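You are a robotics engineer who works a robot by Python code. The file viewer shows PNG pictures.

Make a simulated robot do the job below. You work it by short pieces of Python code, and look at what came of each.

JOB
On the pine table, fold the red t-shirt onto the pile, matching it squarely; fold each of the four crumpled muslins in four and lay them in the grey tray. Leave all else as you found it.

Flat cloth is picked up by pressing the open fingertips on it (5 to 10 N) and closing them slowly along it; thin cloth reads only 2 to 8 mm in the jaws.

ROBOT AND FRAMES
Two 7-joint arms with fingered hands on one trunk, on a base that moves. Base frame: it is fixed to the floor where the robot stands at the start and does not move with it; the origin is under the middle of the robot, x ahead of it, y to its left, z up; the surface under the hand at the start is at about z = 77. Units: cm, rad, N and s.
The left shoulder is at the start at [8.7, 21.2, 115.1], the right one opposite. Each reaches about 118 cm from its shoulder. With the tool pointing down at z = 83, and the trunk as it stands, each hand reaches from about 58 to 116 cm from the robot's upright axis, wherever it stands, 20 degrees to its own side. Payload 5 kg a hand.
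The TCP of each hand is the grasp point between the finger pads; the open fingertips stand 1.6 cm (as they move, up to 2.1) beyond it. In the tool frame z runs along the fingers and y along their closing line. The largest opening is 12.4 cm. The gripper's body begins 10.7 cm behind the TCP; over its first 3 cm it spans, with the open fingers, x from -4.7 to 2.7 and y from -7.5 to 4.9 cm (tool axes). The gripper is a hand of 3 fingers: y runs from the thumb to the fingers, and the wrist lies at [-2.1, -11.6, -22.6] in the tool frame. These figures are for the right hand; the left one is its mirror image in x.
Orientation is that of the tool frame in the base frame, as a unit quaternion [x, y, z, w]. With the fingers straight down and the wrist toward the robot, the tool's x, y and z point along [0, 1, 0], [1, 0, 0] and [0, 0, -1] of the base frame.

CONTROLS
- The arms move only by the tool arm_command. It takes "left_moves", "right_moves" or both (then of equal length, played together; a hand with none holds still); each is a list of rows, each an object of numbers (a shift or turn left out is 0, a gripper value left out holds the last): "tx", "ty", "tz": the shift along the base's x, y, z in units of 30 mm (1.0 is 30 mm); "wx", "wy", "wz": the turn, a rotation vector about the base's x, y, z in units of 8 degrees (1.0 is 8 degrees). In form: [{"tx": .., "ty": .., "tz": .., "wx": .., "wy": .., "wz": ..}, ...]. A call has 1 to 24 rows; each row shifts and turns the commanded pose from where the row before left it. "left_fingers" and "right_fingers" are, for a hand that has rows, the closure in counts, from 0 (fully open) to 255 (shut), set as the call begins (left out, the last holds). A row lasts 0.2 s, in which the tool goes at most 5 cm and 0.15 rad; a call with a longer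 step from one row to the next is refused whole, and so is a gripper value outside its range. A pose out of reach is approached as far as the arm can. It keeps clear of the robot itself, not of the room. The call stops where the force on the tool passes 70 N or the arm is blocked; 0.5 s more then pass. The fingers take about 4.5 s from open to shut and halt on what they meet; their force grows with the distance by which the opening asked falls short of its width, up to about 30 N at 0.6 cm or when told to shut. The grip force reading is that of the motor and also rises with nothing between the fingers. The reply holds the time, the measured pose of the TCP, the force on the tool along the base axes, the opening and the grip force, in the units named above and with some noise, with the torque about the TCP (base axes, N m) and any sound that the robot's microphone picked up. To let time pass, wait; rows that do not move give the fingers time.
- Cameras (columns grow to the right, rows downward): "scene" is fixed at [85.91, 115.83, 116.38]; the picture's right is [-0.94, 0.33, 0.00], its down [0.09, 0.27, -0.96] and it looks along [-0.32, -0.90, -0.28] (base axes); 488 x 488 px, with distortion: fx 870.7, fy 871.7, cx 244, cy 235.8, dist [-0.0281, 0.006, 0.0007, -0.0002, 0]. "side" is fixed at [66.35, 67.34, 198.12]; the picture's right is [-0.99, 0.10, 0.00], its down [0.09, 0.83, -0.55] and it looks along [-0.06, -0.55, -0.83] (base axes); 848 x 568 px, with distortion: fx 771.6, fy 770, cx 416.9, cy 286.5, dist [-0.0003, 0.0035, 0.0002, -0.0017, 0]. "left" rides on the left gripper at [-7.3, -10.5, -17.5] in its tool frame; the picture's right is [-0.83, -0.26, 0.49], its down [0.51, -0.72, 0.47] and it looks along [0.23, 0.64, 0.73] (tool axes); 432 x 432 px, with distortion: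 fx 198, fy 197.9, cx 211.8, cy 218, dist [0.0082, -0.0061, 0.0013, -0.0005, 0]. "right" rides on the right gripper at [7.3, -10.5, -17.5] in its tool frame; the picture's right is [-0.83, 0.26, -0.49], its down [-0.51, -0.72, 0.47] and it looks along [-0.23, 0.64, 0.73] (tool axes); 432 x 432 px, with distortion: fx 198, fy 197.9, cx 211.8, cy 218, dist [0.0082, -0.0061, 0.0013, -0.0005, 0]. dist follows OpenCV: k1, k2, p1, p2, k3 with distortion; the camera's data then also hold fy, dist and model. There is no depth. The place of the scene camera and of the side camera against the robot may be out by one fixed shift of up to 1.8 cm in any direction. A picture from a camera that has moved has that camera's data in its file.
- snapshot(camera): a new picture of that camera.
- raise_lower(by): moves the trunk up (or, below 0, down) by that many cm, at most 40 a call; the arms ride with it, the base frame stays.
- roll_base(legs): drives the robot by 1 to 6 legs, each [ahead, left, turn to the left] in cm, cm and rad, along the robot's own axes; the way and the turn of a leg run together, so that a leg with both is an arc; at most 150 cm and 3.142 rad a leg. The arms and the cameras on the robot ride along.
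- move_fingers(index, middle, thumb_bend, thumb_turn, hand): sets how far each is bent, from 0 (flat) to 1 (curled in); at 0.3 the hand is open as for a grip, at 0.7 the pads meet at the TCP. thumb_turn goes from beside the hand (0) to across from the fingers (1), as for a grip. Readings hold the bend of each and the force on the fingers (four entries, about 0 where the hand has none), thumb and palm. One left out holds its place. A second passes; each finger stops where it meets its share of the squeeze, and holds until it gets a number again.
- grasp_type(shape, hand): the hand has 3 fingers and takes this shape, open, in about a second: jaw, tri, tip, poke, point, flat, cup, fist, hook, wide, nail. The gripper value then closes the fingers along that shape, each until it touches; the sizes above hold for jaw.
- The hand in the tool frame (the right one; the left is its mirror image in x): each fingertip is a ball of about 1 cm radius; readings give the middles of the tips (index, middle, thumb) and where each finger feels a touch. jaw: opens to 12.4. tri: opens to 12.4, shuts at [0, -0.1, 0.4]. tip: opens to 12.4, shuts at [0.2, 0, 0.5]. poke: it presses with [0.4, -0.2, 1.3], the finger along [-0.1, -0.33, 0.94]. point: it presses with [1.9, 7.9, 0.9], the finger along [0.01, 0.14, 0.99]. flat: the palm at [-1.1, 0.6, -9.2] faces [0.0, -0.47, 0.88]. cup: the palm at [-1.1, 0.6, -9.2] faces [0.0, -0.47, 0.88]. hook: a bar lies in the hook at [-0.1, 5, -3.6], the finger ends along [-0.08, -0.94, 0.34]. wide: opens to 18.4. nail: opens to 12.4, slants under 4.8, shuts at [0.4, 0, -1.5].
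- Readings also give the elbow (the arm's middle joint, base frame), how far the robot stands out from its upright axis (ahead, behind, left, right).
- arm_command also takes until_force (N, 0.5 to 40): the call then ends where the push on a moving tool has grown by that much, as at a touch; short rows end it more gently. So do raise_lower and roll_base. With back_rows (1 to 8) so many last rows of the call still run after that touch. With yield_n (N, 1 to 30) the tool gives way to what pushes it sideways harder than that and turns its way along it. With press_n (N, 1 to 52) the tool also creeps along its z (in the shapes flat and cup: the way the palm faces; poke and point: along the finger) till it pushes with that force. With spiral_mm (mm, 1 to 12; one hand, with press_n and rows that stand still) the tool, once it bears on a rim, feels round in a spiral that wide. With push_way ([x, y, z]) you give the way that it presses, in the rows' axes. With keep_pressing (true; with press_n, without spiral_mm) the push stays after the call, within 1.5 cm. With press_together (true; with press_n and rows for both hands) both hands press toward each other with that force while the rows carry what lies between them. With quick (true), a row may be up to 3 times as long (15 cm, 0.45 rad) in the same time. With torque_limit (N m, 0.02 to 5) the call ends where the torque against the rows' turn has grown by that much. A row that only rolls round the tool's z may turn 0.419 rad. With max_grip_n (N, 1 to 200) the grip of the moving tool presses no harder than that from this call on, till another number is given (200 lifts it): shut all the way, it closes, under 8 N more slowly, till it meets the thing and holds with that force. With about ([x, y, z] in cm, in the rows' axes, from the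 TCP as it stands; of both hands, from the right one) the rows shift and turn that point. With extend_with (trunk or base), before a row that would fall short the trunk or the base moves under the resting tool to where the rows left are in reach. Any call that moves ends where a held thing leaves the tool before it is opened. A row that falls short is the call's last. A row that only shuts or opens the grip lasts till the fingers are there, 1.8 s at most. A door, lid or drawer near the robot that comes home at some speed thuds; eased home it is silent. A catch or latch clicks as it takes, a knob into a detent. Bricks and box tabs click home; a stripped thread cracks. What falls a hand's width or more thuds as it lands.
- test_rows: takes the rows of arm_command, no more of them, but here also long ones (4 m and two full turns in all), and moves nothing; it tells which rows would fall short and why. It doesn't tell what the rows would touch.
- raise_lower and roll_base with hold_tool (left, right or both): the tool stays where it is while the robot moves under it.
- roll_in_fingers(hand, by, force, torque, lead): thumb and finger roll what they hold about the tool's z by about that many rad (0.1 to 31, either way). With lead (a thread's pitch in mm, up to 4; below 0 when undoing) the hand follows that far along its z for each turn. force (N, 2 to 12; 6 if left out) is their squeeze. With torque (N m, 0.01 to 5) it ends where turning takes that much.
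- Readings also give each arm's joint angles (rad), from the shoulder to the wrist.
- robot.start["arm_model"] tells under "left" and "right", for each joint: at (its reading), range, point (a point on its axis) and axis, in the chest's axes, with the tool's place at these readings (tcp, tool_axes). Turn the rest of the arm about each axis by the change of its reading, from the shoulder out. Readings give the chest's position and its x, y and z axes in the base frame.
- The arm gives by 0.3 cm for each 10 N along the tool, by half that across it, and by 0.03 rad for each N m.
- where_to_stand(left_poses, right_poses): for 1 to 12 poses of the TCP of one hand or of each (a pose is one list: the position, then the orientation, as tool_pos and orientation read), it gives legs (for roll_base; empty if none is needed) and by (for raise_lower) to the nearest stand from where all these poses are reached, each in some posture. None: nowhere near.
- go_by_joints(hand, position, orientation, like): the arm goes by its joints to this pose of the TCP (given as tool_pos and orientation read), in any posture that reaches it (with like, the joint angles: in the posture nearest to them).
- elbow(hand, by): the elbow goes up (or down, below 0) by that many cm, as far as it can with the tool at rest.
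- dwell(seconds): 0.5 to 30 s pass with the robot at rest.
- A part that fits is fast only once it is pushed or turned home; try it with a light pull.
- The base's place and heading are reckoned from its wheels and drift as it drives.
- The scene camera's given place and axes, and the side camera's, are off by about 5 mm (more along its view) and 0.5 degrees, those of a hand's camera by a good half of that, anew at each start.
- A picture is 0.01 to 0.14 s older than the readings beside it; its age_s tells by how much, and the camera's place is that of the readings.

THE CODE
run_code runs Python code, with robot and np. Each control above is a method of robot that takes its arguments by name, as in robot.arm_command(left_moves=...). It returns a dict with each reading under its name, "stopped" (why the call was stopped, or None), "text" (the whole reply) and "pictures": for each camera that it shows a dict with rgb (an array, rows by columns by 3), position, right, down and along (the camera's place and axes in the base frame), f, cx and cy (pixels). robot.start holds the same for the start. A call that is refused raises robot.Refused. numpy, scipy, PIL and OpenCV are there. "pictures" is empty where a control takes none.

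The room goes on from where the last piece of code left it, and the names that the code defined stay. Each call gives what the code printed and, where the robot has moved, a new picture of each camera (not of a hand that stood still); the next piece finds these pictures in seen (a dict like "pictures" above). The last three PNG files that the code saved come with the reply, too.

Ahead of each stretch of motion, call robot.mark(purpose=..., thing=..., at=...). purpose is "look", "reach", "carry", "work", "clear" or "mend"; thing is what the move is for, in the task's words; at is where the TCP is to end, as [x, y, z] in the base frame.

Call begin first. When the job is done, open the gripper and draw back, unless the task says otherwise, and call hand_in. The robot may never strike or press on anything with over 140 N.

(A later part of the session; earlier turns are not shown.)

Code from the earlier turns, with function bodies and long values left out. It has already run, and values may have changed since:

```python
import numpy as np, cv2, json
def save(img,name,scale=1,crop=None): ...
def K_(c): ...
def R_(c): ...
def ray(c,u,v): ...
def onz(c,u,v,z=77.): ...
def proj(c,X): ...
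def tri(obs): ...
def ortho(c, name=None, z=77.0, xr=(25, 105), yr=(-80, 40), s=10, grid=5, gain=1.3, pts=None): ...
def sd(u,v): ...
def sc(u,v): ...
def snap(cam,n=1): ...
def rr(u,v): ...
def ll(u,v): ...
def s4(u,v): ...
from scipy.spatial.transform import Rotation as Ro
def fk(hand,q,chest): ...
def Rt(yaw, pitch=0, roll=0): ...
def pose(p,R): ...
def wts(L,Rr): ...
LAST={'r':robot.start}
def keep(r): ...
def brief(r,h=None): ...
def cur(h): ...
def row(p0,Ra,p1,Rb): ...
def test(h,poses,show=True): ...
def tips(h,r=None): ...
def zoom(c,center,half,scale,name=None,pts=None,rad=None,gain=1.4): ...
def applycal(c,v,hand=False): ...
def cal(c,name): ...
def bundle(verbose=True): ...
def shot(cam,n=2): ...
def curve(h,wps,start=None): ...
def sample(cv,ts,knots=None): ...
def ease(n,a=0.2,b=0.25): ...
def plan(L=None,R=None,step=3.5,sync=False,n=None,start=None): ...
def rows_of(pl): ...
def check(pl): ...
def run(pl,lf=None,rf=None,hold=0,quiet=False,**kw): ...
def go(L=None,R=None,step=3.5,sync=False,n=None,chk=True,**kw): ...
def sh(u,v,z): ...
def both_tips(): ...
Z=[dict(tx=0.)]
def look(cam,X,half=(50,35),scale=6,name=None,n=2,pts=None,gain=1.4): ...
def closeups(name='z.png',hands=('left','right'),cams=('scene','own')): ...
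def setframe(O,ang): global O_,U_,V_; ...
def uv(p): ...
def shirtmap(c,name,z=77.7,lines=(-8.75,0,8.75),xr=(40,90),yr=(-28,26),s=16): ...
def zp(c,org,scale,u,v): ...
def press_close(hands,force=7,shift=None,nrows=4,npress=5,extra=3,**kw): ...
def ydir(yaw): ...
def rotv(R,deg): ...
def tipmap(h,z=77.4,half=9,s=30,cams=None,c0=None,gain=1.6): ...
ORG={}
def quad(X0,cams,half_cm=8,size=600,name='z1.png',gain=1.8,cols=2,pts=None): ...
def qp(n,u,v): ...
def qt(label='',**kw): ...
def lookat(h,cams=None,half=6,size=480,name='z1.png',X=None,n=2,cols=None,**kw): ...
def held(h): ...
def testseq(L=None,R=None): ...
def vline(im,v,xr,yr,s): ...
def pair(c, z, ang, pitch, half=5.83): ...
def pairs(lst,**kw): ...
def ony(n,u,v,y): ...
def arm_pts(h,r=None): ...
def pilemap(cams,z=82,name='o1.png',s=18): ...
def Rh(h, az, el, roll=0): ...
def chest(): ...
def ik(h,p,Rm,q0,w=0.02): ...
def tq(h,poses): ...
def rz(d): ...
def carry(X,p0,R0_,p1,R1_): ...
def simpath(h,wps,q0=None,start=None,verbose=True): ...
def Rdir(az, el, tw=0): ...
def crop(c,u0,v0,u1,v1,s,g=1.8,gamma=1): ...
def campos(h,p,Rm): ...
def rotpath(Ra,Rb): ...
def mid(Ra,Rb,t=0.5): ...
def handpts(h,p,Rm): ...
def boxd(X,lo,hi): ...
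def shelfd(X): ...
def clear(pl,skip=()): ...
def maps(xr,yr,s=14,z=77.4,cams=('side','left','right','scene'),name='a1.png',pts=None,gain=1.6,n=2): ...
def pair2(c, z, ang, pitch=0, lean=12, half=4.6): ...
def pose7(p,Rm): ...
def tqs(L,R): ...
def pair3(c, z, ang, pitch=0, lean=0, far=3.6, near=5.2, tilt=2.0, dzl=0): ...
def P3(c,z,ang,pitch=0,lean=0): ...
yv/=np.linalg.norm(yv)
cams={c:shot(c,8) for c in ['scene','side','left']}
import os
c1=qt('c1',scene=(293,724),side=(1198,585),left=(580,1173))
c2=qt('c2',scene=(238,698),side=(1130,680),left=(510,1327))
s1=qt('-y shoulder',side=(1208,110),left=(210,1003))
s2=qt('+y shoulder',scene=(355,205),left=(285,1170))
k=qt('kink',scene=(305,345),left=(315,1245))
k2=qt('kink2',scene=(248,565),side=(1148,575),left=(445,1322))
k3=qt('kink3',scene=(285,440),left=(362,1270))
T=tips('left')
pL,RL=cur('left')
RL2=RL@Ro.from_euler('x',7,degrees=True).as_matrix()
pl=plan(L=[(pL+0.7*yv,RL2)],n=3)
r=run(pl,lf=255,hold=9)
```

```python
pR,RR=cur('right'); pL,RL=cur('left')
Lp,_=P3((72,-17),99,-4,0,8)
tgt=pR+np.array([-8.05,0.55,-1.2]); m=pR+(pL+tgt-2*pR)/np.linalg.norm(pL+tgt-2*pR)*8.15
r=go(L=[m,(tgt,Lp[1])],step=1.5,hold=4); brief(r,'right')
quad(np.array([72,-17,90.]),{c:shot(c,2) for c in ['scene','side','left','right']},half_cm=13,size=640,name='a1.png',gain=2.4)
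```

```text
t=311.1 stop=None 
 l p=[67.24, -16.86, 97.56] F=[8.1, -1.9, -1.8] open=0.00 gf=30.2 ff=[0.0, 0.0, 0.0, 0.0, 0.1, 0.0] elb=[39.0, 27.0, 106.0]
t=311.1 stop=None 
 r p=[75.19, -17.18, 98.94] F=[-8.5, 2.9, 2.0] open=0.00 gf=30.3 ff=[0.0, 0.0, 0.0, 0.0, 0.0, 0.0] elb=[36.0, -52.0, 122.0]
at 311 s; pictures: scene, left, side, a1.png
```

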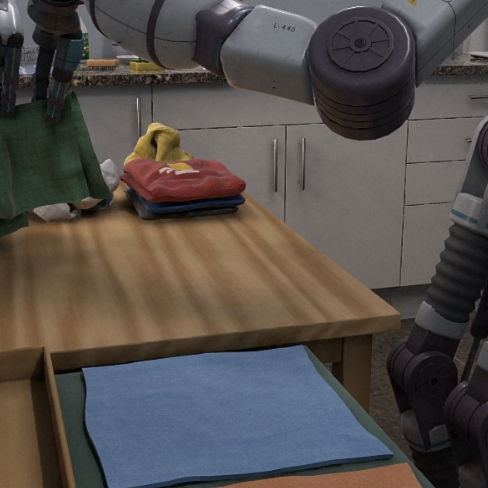

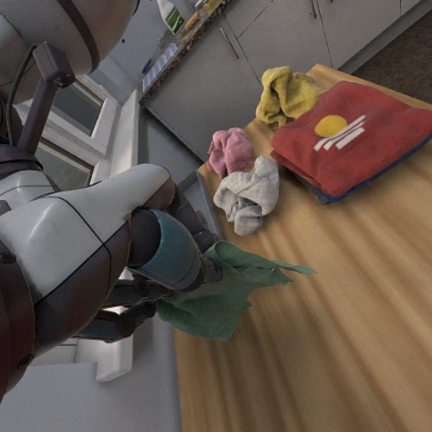

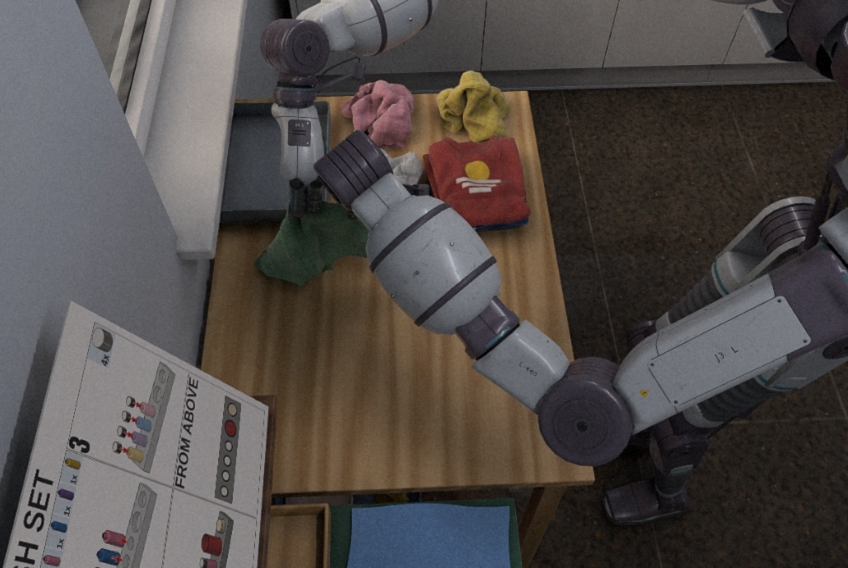

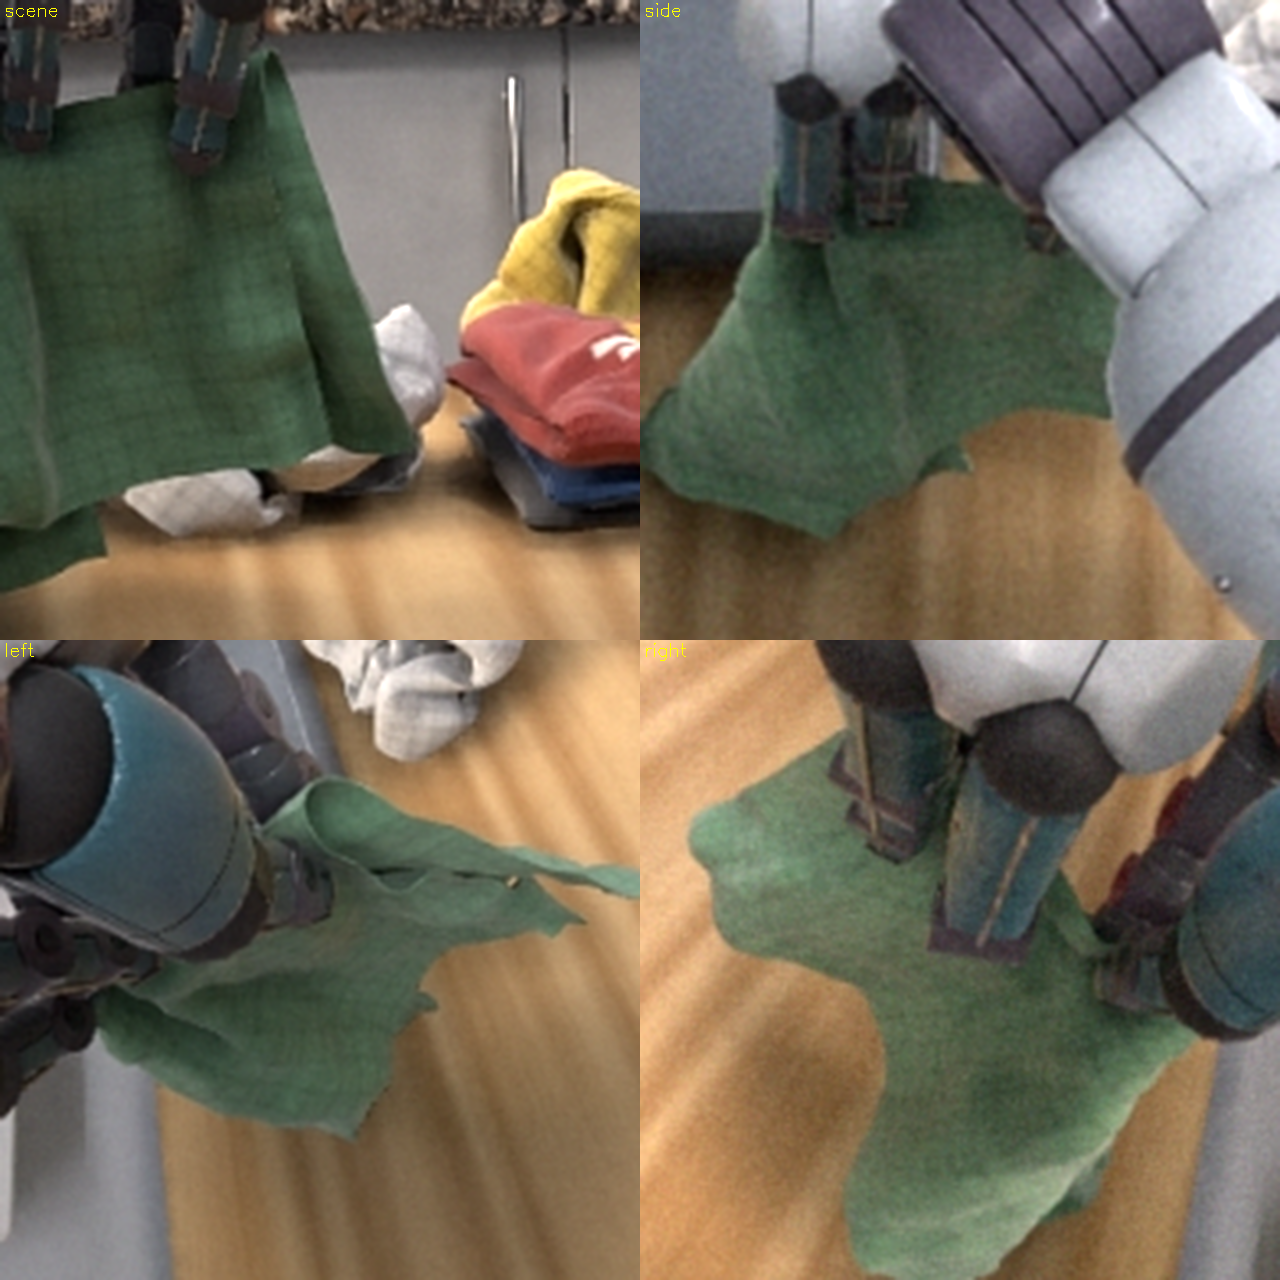

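```python
pR,RR=cur('right'); pL,RL=cur('left')
WL=[([65,-12,106],Rt(-65,0,3)),([60,-3,114],Rt(-20,0,0)),([58,1,115],Rt(0,0,0))]
WR=[(pR+[0.5,-4,4],RR),([69,-25,106],Rt(45,0,20)),([58,-23,103],Rh('right',100,-15))]
pl=plan(L=WL,R=WR,sync=True); ok=check(pl); clear(pl); print(len(pl['left'][0]))
robot.mark(purpose='mend',thing='hang the green muslin free again',at=[58,1,115])
if ok:
    r=keep(robot.arm_command(right_moves=Z*2,right_fingers=180))
    r=run(plan(L=WL,R=WR,sync=True),hold=3)
    quad(np.array([58,1,97.]),{c:shot(c,2) for c in ['scene','side','left','right']},half_cm=20,size=640,name='a1.png',gain=2.2)
```

```text
left hand would fall short: row 9, 10, 11, 12, 13, 14, 15 (row 9: joint 5, 7 at its end (1 is at the shoulder); short by 1.7 cm and 0.105 rad; another posture of the arm reaches the last pose; with extend_with the robot looks for a place from which the rows are in reach)
left fingertips at the last pose, as now bent (base frame): [[58.2, 0.1, 114.5], [58.3, 2.9, 114.4], [56.8, 1.3, 114.6]]
right fingertips at the last pose, as now bent (base frame): [[58.4, -22.4, 103.7], [58.4, -23.1, 101.3], [57.0, -23.0, 102.7]]
left {}
right {}
22
at 311 s; pictures: scene, side
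```

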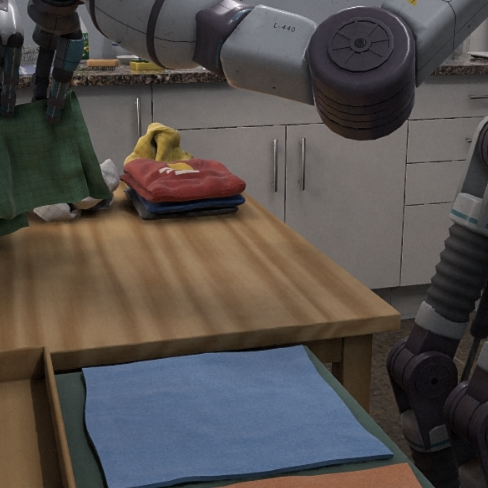

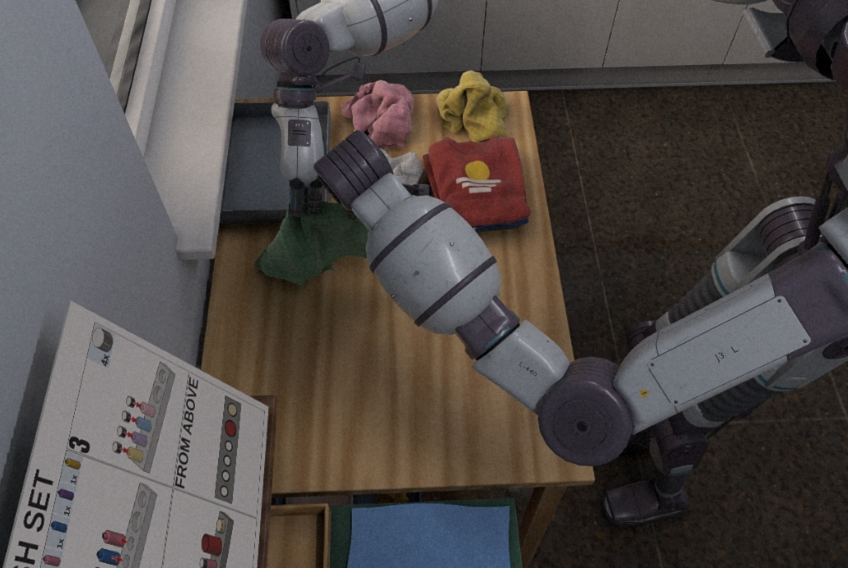

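```python
r=LAST['r']; print(r['left_joint angles'], r['right_joint angles'])
simpath('left',WL)
for w in [[([65,-12,106],Rt(-65,0,3)),([60,-3,114],Rt(-40,0,0))],
          [([65,-12,106],Rt(-75,0,-10)),([60,-3,114],Rt(-30,0,-10)),([58,1,115],Rt(0,0,-10))],
          [([65,-12,106],Rt(-75,20,0)),([60,-3,114],Rt(-30,20,-10)),([58,1,115],Rt(0,10,-20))],
          [([65,-12,106],Rt(-90,0,-15)),([60,-3,114],Rt(-45,-15,-15)),([58,1,115],Rt(0,-10,0))]]:
    print(tq('left',w)); simpath('left',w)
```

```text
[1.045, 0.183, -0.864, 1.531, -2.046, 1.342, 2.412] [1.351, 0.768, -1.222, 1.44, 1.77, -1.103, -1.035]
l [ 65. -12. 106.] e=0.00 q [ 0.99  0.18 -0.7   1.79 -2.32  1.57  2.97] elb [ 38.  28. 104.] wr [ 61.  -1. 129.]
l [ 60.  -3. 114.] e=8.34 q [ 0.73 -0.15 -0.16  2.12 -2.85  2.    2.99] elb [29. 14. 97.] wr [ 52.  10. 135.]
l [ 58.   1. 115.] e=15.64 q [ 0.64 -0.16  0.02  2.26 -2.85  2.    2.99] elb [26. 14. 95.] wr [ 48.  19. 133.]
left hand would fall short: row 2 (row 2: joint 6, 7 at its end (1 is at the shoulder); short by 1.2 cm and 0.035 rad; another posture of the arm reaches the last pose; with extend_with the robot looks for a place from which the r
l [ 65. -12. 106.] e=0.00 q [ 0.99  0.18 -0.7   1.79 -2.32  1.57  2.97] elb [ 38.  28. 104.] wr [ 61.  -1. 129.]
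l [ 60.  -3. 114.] e=1.32 q [ 0.77 -0.1  -0.28  2.09 -2.8   2.    2.99] elb [31. 15. 98.] wr [ 52.   6. 136.]
left hand would fall short: row 2, 3 (row 2: joint 6, 7 at its end (1 is at the shoulder); short by 3.4 cm and 0.209 rad; another posture of the arm reaches the last pose; with extend_with the robot looks for a place from which th
l [ 65. -12. 106.] e=0.00 q [ 1.04  0.17 -0.66  1.6  -2.02  1.61  2.83] elb [ 39.  27. 106.] wr [ 68.   1. 128.]
l [ 60.  -3. 114.] e=3.11 q [ 0.72 -0.23 -0.11  2.09 -2.85  2.    2.99] elb [28. 10. 97.] wr [ 53.  10. 134.]
l [ 58.   1. 115.] e=13.63 q [ 0.61 -0.28  0.13  2.28 -2.85  1.98  2.99] elb [24.  8. 95.] wr [ 47.  20. 131.]
OK
l [ 65. -12. 106.] e=0.00 q [ 0.89  0.29 -0.63  1.79 -1.99  1.23  2.7 ] elb [ 34.  33. 102.] wr [ 62.   7. 123.]
l [ 60.  -3. 114.] e=0.00 q [ 0.57 -0.2  -0.13  2.25 -2.81  1.73  2.99] elb [22. 11. 94.] wr [ 47.  11. 131.]
l [ 58.   1. 115.] e=9.29 q [ 0.51 -0.39  0.16  2.35 -2.85  1.8   2.99] elb [19.  3. 95.] wr [ 44.  19. 128.]
left hand would fall short: row 3 (row 3: joint 3, 7 at its end (1 is at the shoulder); short by 4.7 cm and 0.803 rad; another posture of the arm reaches the last pose; with extend_with the robot looks for a place from which the r
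l [ 65. -12. 106.] e=0.00 q [ 1.15  0.17 -0.76  1.42 -1.76  1.65  2.62] elb [ 42.  27. 111.] wr [ 73.  -0. 127.]
l [ 60.  -3. 114.] e=8.22 q [ 0.83 -0.07 -0.22  1.86 -2.55  2.    2.99] elb [ 33.  17. 100.] wr [ 62.   8. 132.]
l [ 58.   1. 115.] e=17.15 q [ 0.65 -0.15  0.01  2.18 -2.85  2.    2.99] elb [26. 14. 95.] wr [ 51.  18. 132.]
at 311 s; pictures: scene, side
```

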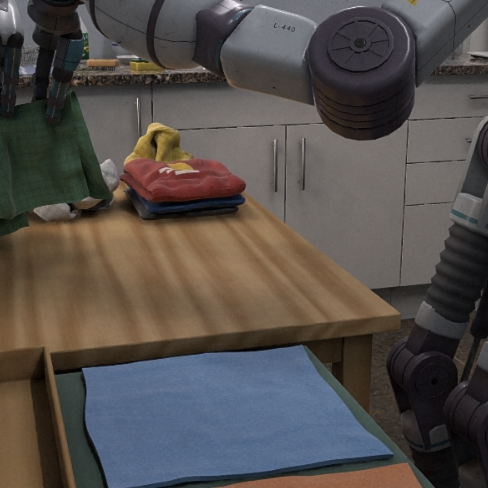

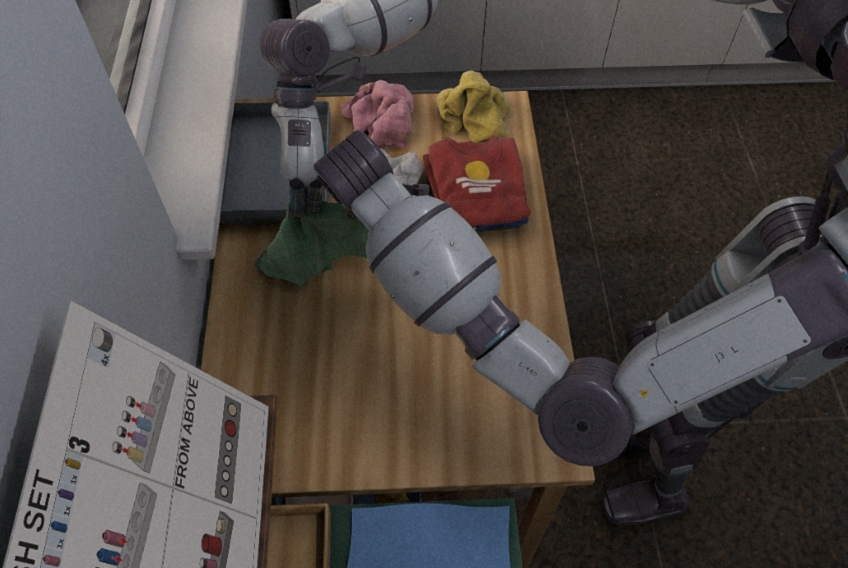

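```python
WL=[([65,-12,106],Rt(-75,22,0)),([60,-3,114],Rt(-30,20,-10)),([58,1,116],Rt(-3,5,-10))]
pl=plan(L=WL,R=WR,sync=True); ok=check(pl); clear(pl); print(len(pl['left'][0]))
if ok:
    robot.mark(purpose='mend',thing='hang the green muslin free again',at=[58,1,116])
    r=keep(robot.arm_command(right_moves=Z*2,right_fingers=180))
    r=run(plan(L=WL,R=WR,sync=True),hold=3); print(r['left_joint angles'], r['right_joint angles'])
    quad(np.array([58,1,97.]),{c:shot(c,2) for c in ['scene','side','left','right']},half_cm=20,size=640,name='a1.png',gain=2.2)
```

```text
left {}
right {}
22
t=321.8 stop=None 
 l p=[58.07, 0.92, 116.04] F=[0.2, 1.0, -0.1] open=0.00 gf=30.2 ff=[0.0, 0.0, 0.0, 0.1, 0.0, 0.0] elb=[37.0, 45.0, 159.0] 
 r p=[58.34, -23.28, 102.87] F=[0.2, -0.8, 0.8] open=3.60 gf=0.0 ff=[0.0, 0.0, 0.1, 0.1, 0.0, 0.0] elb=[12.0, -65.0, 119.0]
[2.424, 0.579, -2.267, 2.285, 0.911, -0.922, 1.986] [0.593, 1.199, -0.766, 1.81, 2.683, -0.572, -0.279]
at 322 s; pictures: scene, right, left, side, a1.png
```

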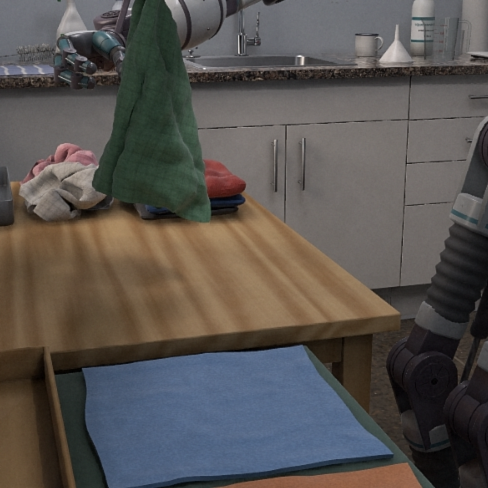

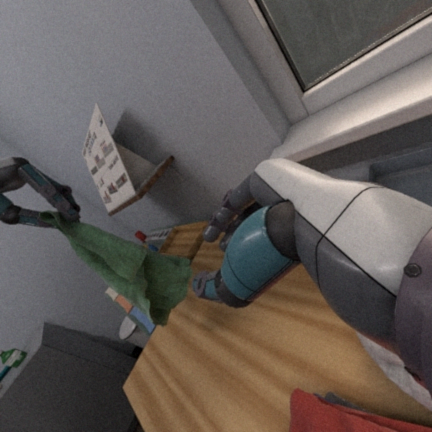

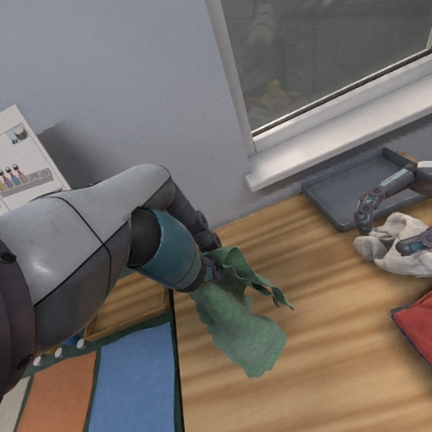

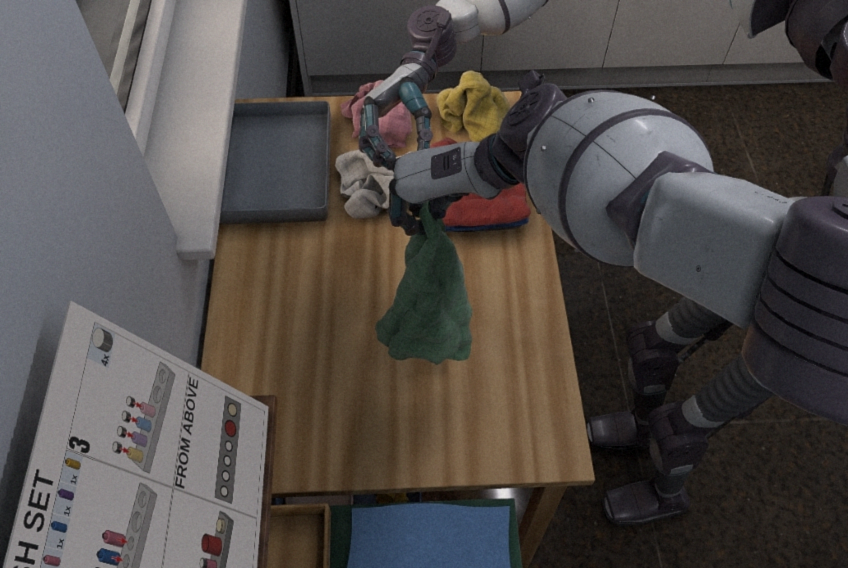

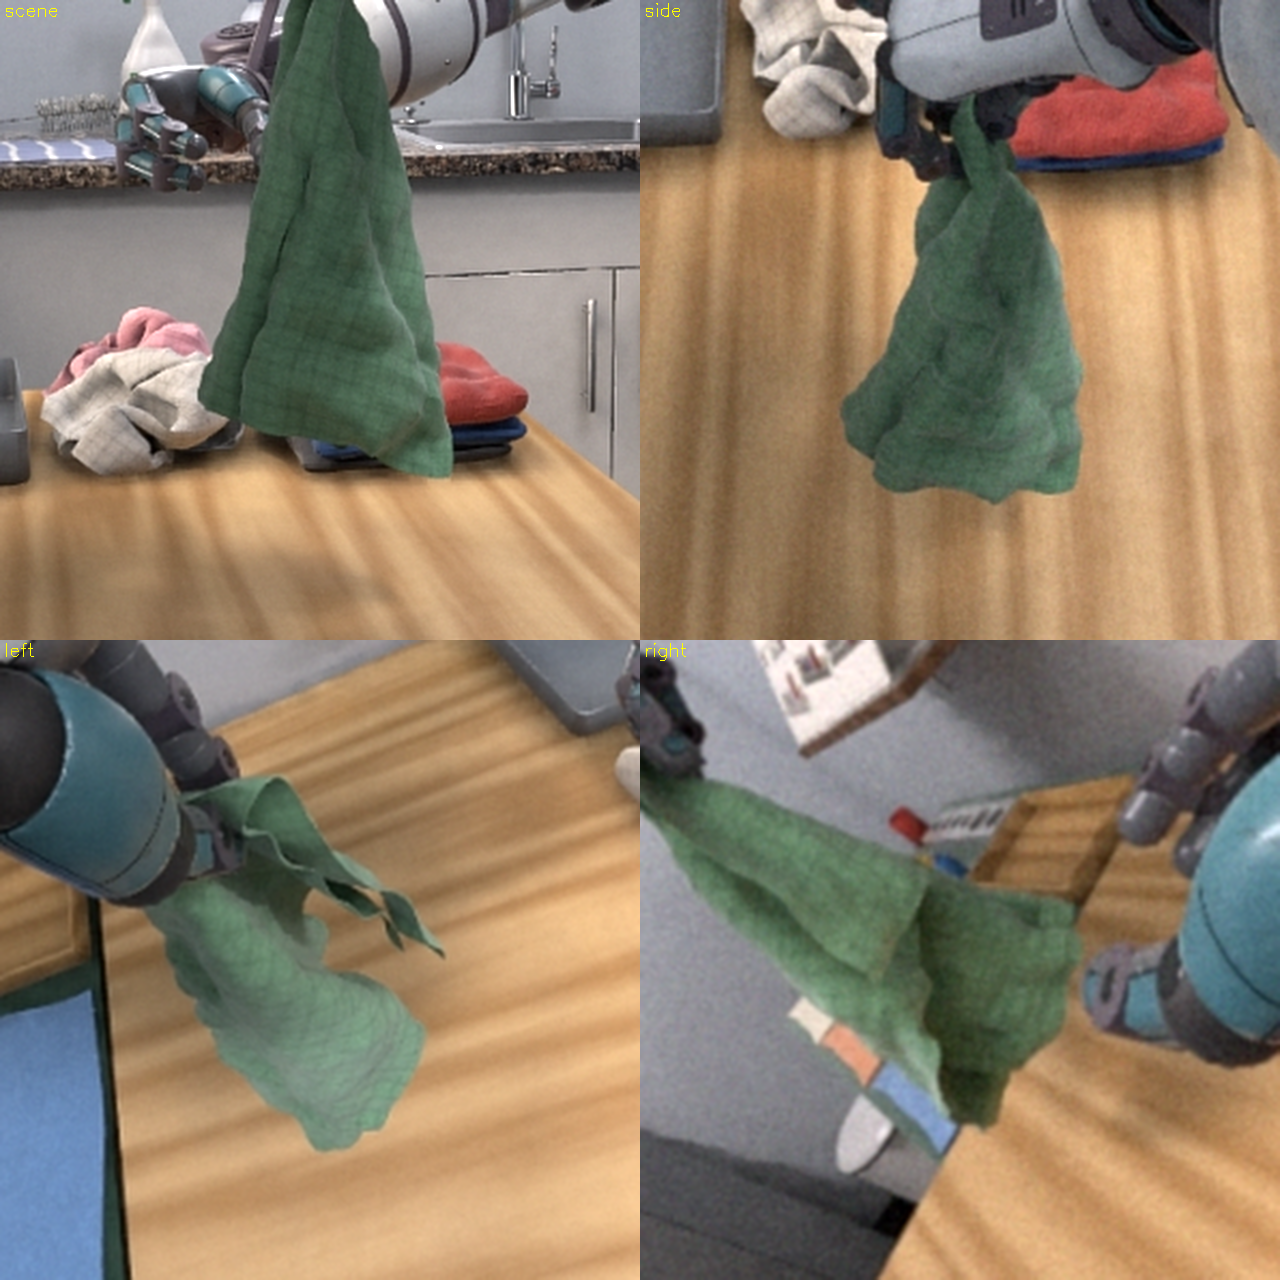

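```python
for _ in range(3): shot('scene',3)
cams={c:shot(c,6) for c in ['left','right','side','scene']}
quad(np.array([57,-4,101.]),cams,half_cm=10,size=720,name='a1.png',gain=2.4)
```

```text
at 322 s; pictures: a1.png
```

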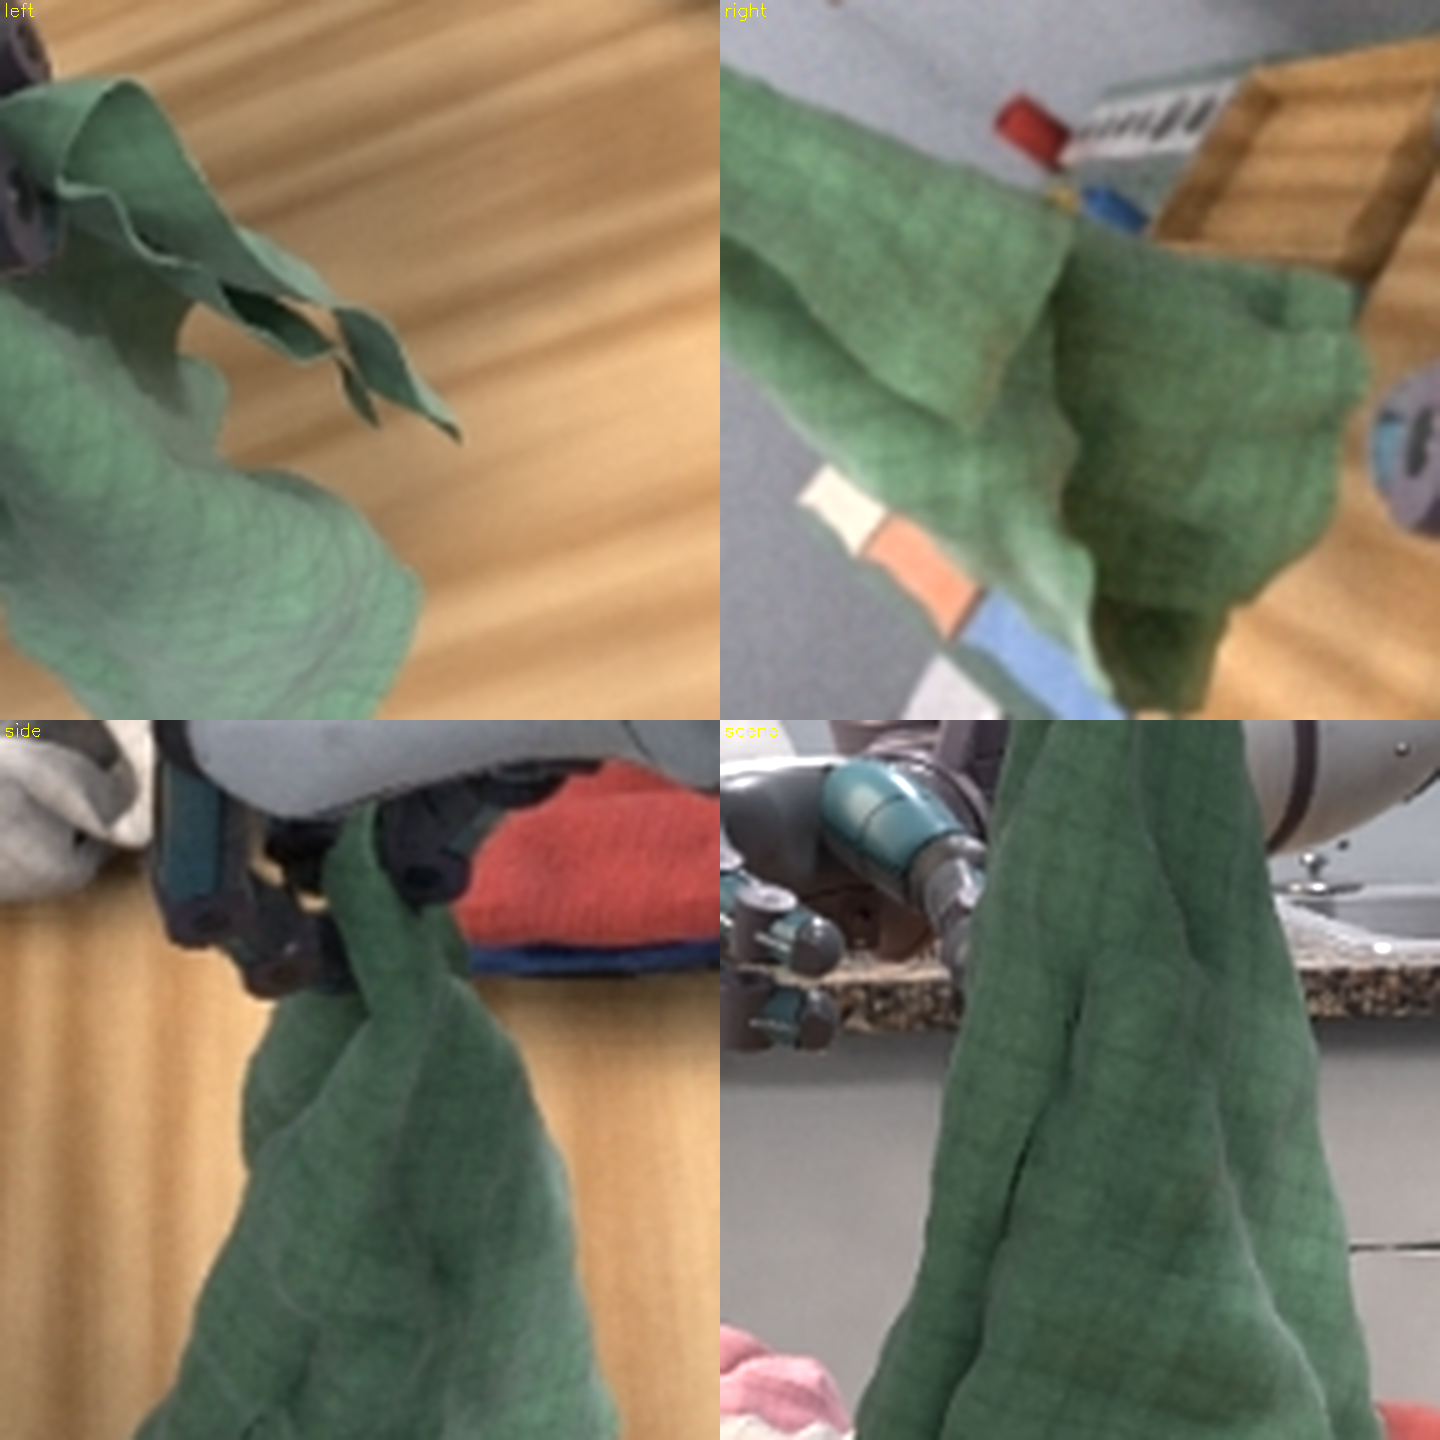

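```python
B=qt('B',left=(462,443),right=(968,432))
def onray(n,uv_,zs): 
    c,u,v=qp(n,*uv_); return [onz(c,u,v,z).round(2) for z in zs]
def topix(n,X):
    c,org,s,off=ORG[n]; u,v=proj(c,np.array(X))[0]; return np.array([(u-org[0]+.5)*s+off[0],(v-org[1]+.5)*s+off[1]]).round()
print('A on ray');
for X in onray('left',(378,428),(104,103,102,101,100,99,98)): print(X,topix('right',X),topix('side',X))
for p in [(410,405),(380,392),(345,340),(335,310),(395,330)]:
    print(p,[(X.tolist(),topix('right',X).tolist()) for X in onray('left',p,(102,100,98))])
for p in [(1000,360),(1035,300),(1070,235),(860,370),(790,275)]:
    print('r',p,[(X.tolist(),topix('left',X).tolist()) for X in onray('right',p,(106,104,102,100,98))])
```

```text
B [ 53.88  -5.08 103.12] [0.11 0.11]
A on ray
[ 54.59  -3.42 104.  ] [934. 390.] [ 457. 1031.]
[ 54.89  -3.46 103.  ] [974. 399.] [ 445. 1052.]
[ 55.18  -3.49 102.  ] [1012.  408.] [ 434. 1074.]
[ 55.47  -3.52 101.  ] [1049.  416.] [ 422. 1096.]
[ 55.76  -3.56 100.  ] [1085.  425.] [ 411. 1117.]
[56.05 -3.59 99.  ] [1120.  433.] [ 400. 1138.]
[56.34 -3.62 98.  ] [1154.  440.] [ 389. 1158.]
(410, 405) [([55.35, -4.5, 102.0], [1030.0, 404.0]), ([55.94, -4.63, 100.0], [1105.0, 421.0]), ([56.54, -4.76, 98.0], [1176.0, 436.0])]
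(380, 392) [([55.94, -3.98, 102.0], [1035.0, 382.0]), ([56.57, -4.08, 100.0], [1109.0, 398.0]), ([57.2, -4.18, 98.0], [1178.0, 413.0])]
(345, 340) [([57.51, -3.83, 102.0], [1067.0, 330.0]), ([58.23, -3.92, 100.0], [1139.0, 344.0]), ([58.96, -4.0, 98.0], [1207.0, 357.0])]
(335, 310) [([58.35, -3.98, 102.0], [1086.0, 303.0]), ([59.13, -4.08, 100.0], [1159.0, 316.0]), ([59.91, -4.18, 98.0], [1227.0, 328.0])]
(395, 330) [([57.19, -5.15, 102.0], [1079.0, 341.0]), ([57.9, -5.31, 100.0], [1155.0, 356.0]), ([58.6, -5.48, 98.0], [1226.0, 370.0])]
r (1000, 360) [([54.54, -13.01, 106.0], [756.0, 225.0]), ([55.52, -6.72, 104.0], [480.0, 336.0]), ([56.5, -0.43, 102.0], [249.0, 429.0]), ([57.48, 5.87, 100.0], [53.0, 508.0]), ([58.45, 12.16, 98.0], [-116.0, 577.0])]
r (1035, 300) [([55.88, -12.76, 106.0], [703.0, 181.0]), ([57.18, -6.41, 104.0], [432.0, 282.0]), ([58.48, -0.06, 102.0], [207.0, 366.0]), ([59.77, 6.29, 100.0], [17.0, 437.0]), ([61.07, 12.64, 98.0], [-146.0, 498.0])]
r (1070, 235) [([57.45, -12.3, 106.0], [639.0, 137.0]), ([59.12, -5.84, 104.0], [373.0, 228.0]), ([60.8, 0.62, 102.0], [154.0, 303.0]), ([62.47, 7.08, 100.0], [-29.0, 366.0]), ([64.14, 13.54, 98.0], [-185.0, 420.0])]
r (860, 370) [([54.05, -4.16, 106.0], [410.0, 412.0]), ([54.92, 4.24, 104.0], [92.0, 546.0]), ([55.78, 12.64, 102.0], [-174.0, 659.0]), ([56.64, 21.04, 100.0], [-401.0, 755.0]), ([57.5, 29.44, 98.0], [-595.0, 838.0])]
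r (790, 275) [([57.24, 12.44, 106.0], [-250.0, 568.0]), ([58.86, 24.79, 104.0], [-603.0, 704.0]), ([60.48, 37.14, 102.0], [-889.0, 814.0]), ([62.1, 49.49, 100.0], [-1122.0, 901.0]), ([63.73, 61.84, 98.0], [-1312.0, 970.0])]
at 322 s; pictures: none, as the robot has not moved
```

```python
p0,R0l=cur('left'); rot=80
g0=np.array([57.3,-4.3,105.3]); B0=B.copy(); A0=np.array([55.1,-3.5,102.2])
R1=rz(rot)@R0l; p1=np.array([54.0,1.0,116.0])
g=carry(g0,p0,R0l,p1,R1); Bp=carry(B0,p0,R0l,p1,R1); Ap=carry(A0,p0,R0l,p1,R1); Rg=Rh('right',rot-4,-10)
pre=g-8*Rg[:,2]; print(g,pre)
print(tqs([(p1,R1)],[(pre,Rg),(g,Rg)]) if False else tq('right',[(pre,Rg),(g,Rg)]), tq('left',[(p1,R1)]))
pl=plan(L=[(p1,R1)],R=[(pre,Rg)],step=2.5,n=14); ok=check(pl); print(len(pl['left'][0]))
robot.mark(purpose='reach',thing='corner pair of the green muslin',at=[float(v) for v in g])
if ok:
    r=run(pl,hold=3,rf=172); print(r['left_joint angles'], r['right_joint angles'])
    quad(g,{c:shot(c,3) for c in ['left','right','side','scene']},half_cm=9,size=640,name='a1.png',gain=2.4,pts=np.array([g,Bp,Ap]))
```

```text
[ 59.00698737  -0.66474546 105.26      ] [ 57.10101491  -8.30918349 106.64918542]
OK OK
15
t=326.1 stop=None 
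 l p=[53.97, 1.14, 115.97] F=[0.0, 1.2, -0.2] open=0.00 gf=29.9 ff=[0.0, 0.0, 0.1, 0.0, 0.0, 0.0] elb=[36.0, 17.0, 170.0] 
 r p=[57.09, -8.31, 106.58] F=[0.4, -1.4, 0.8] open=3.99 gf=0.1 ff=[0.1, 0.0, 0.1, 0.1, 0.0, 0.0] elb=[16.0, -63.0, 118.0]
[2.616, -0.03, -2.365, 2.066, 1.878, -1.33, 3.0] [0.777, 1.14, -1.14, 2.218, 2.513, 0.361, -0.023]
at 327 s; pictures: scene, right, left, side, a1.png
```

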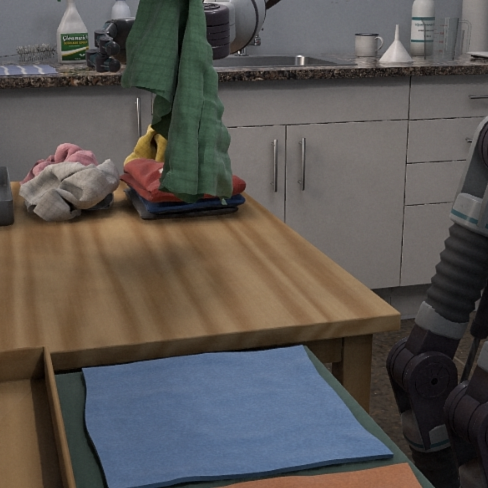

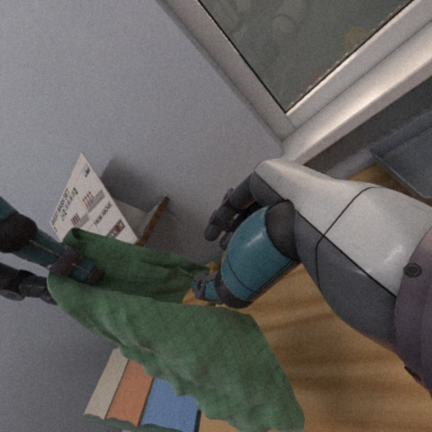

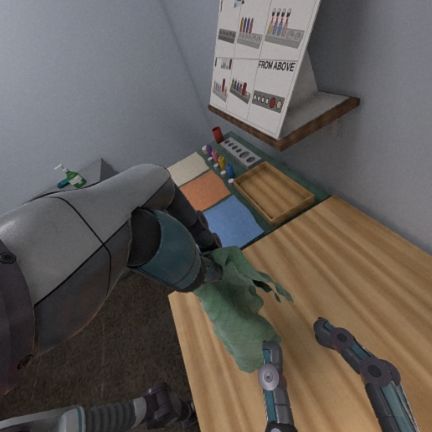

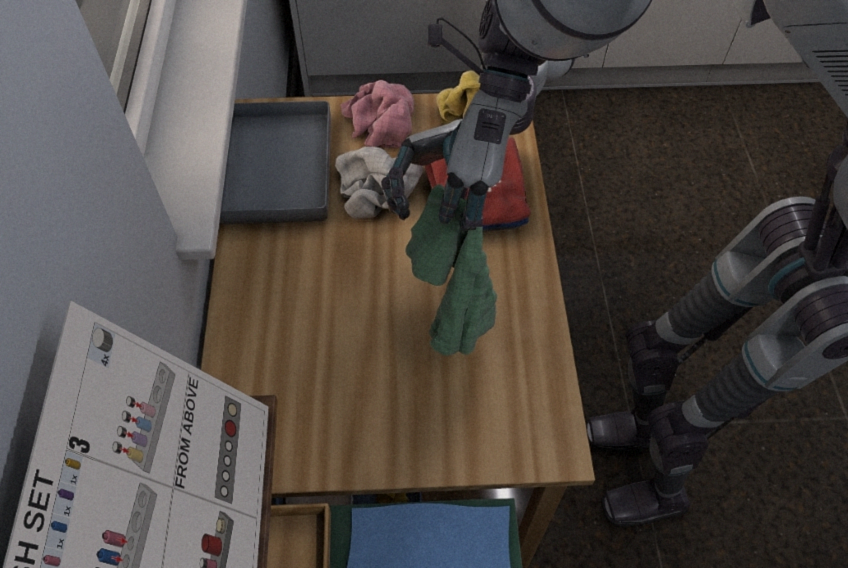

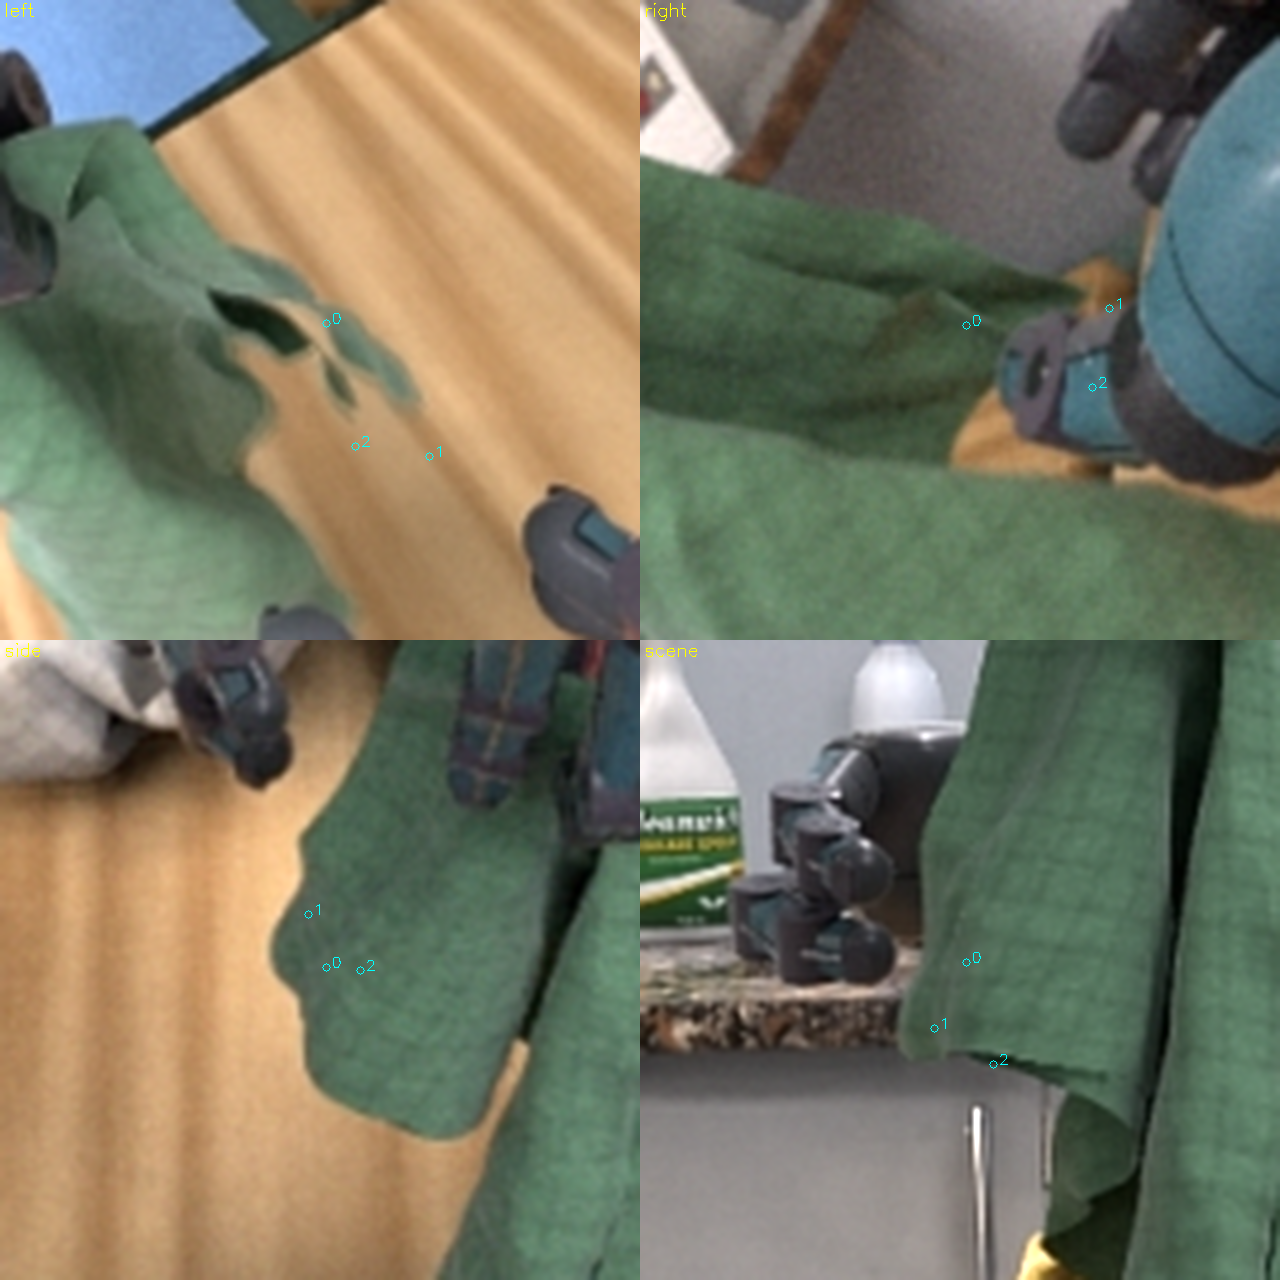

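```python
for _ in range(4): shot('scene',3)
quad(g,{c:shot(c,4) for c in ['left','right','side','scene']},half_cm=7,size=640,name='a1.png',gain=2.4,pts=np.array([g,Bp,Ap]))
```

```text
at 327 s; pictures: a1.png
```

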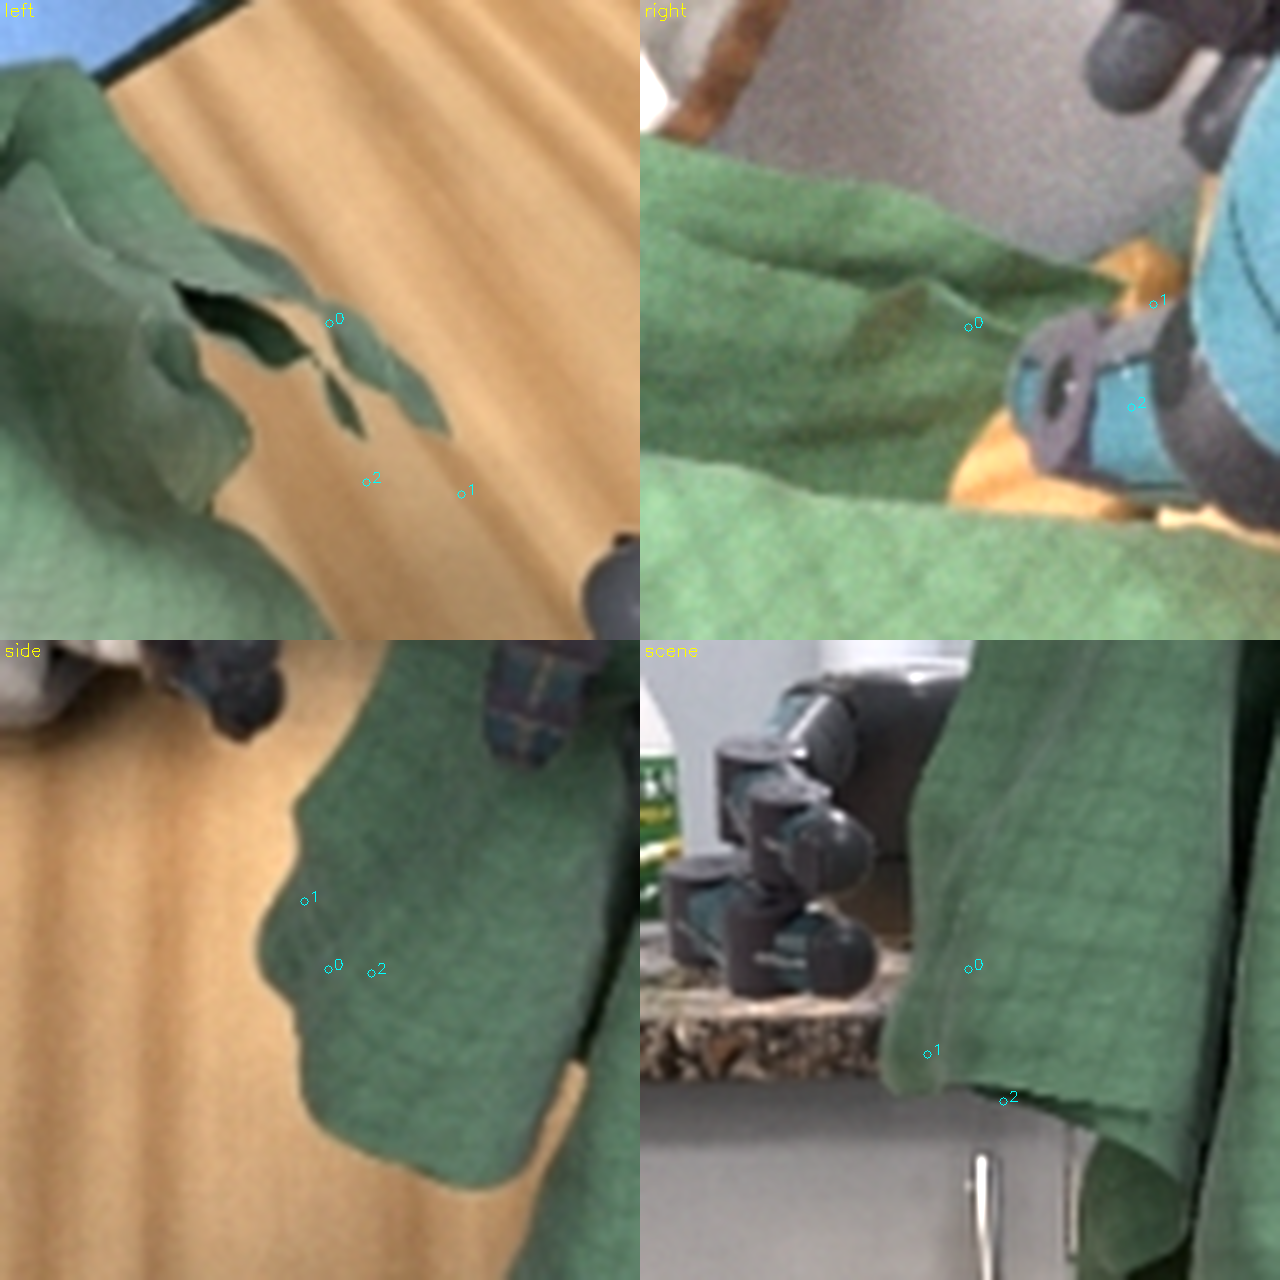

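```python
B1=qt('B',left=(452,438),right=(1125,292),scene=(892,1088)); d=B1-Bp; print(d)
g2=g+np.array([0.45,0.75,-0.1])
r=go(R=[(g2,Rg)],step=2.2)
quad(g2,{c:shot(c,3) for c in ['left','right','side','scene']},half_cm=7,size=600,name='a1.png',gain=2.4,pts=tips('right'))
```

```text
B [ 60.1   -3.03 102.66] [0.27 0.28 0.24]
[ 0.91873935  1.13823355 -0.42      ]
t=328.8 stop=None 
 r p=[59.39, 0.09, 105.16] F=[0.2, -1.4, 0.8] open=3.99 gf=0.0 ff=[0.1, 0.0, 0.0, 0.1, 0.0, 0.0] elb=[23.0, -58.0, 113.0]
at 330 s; pictures: scene, right, side, a1.png
```

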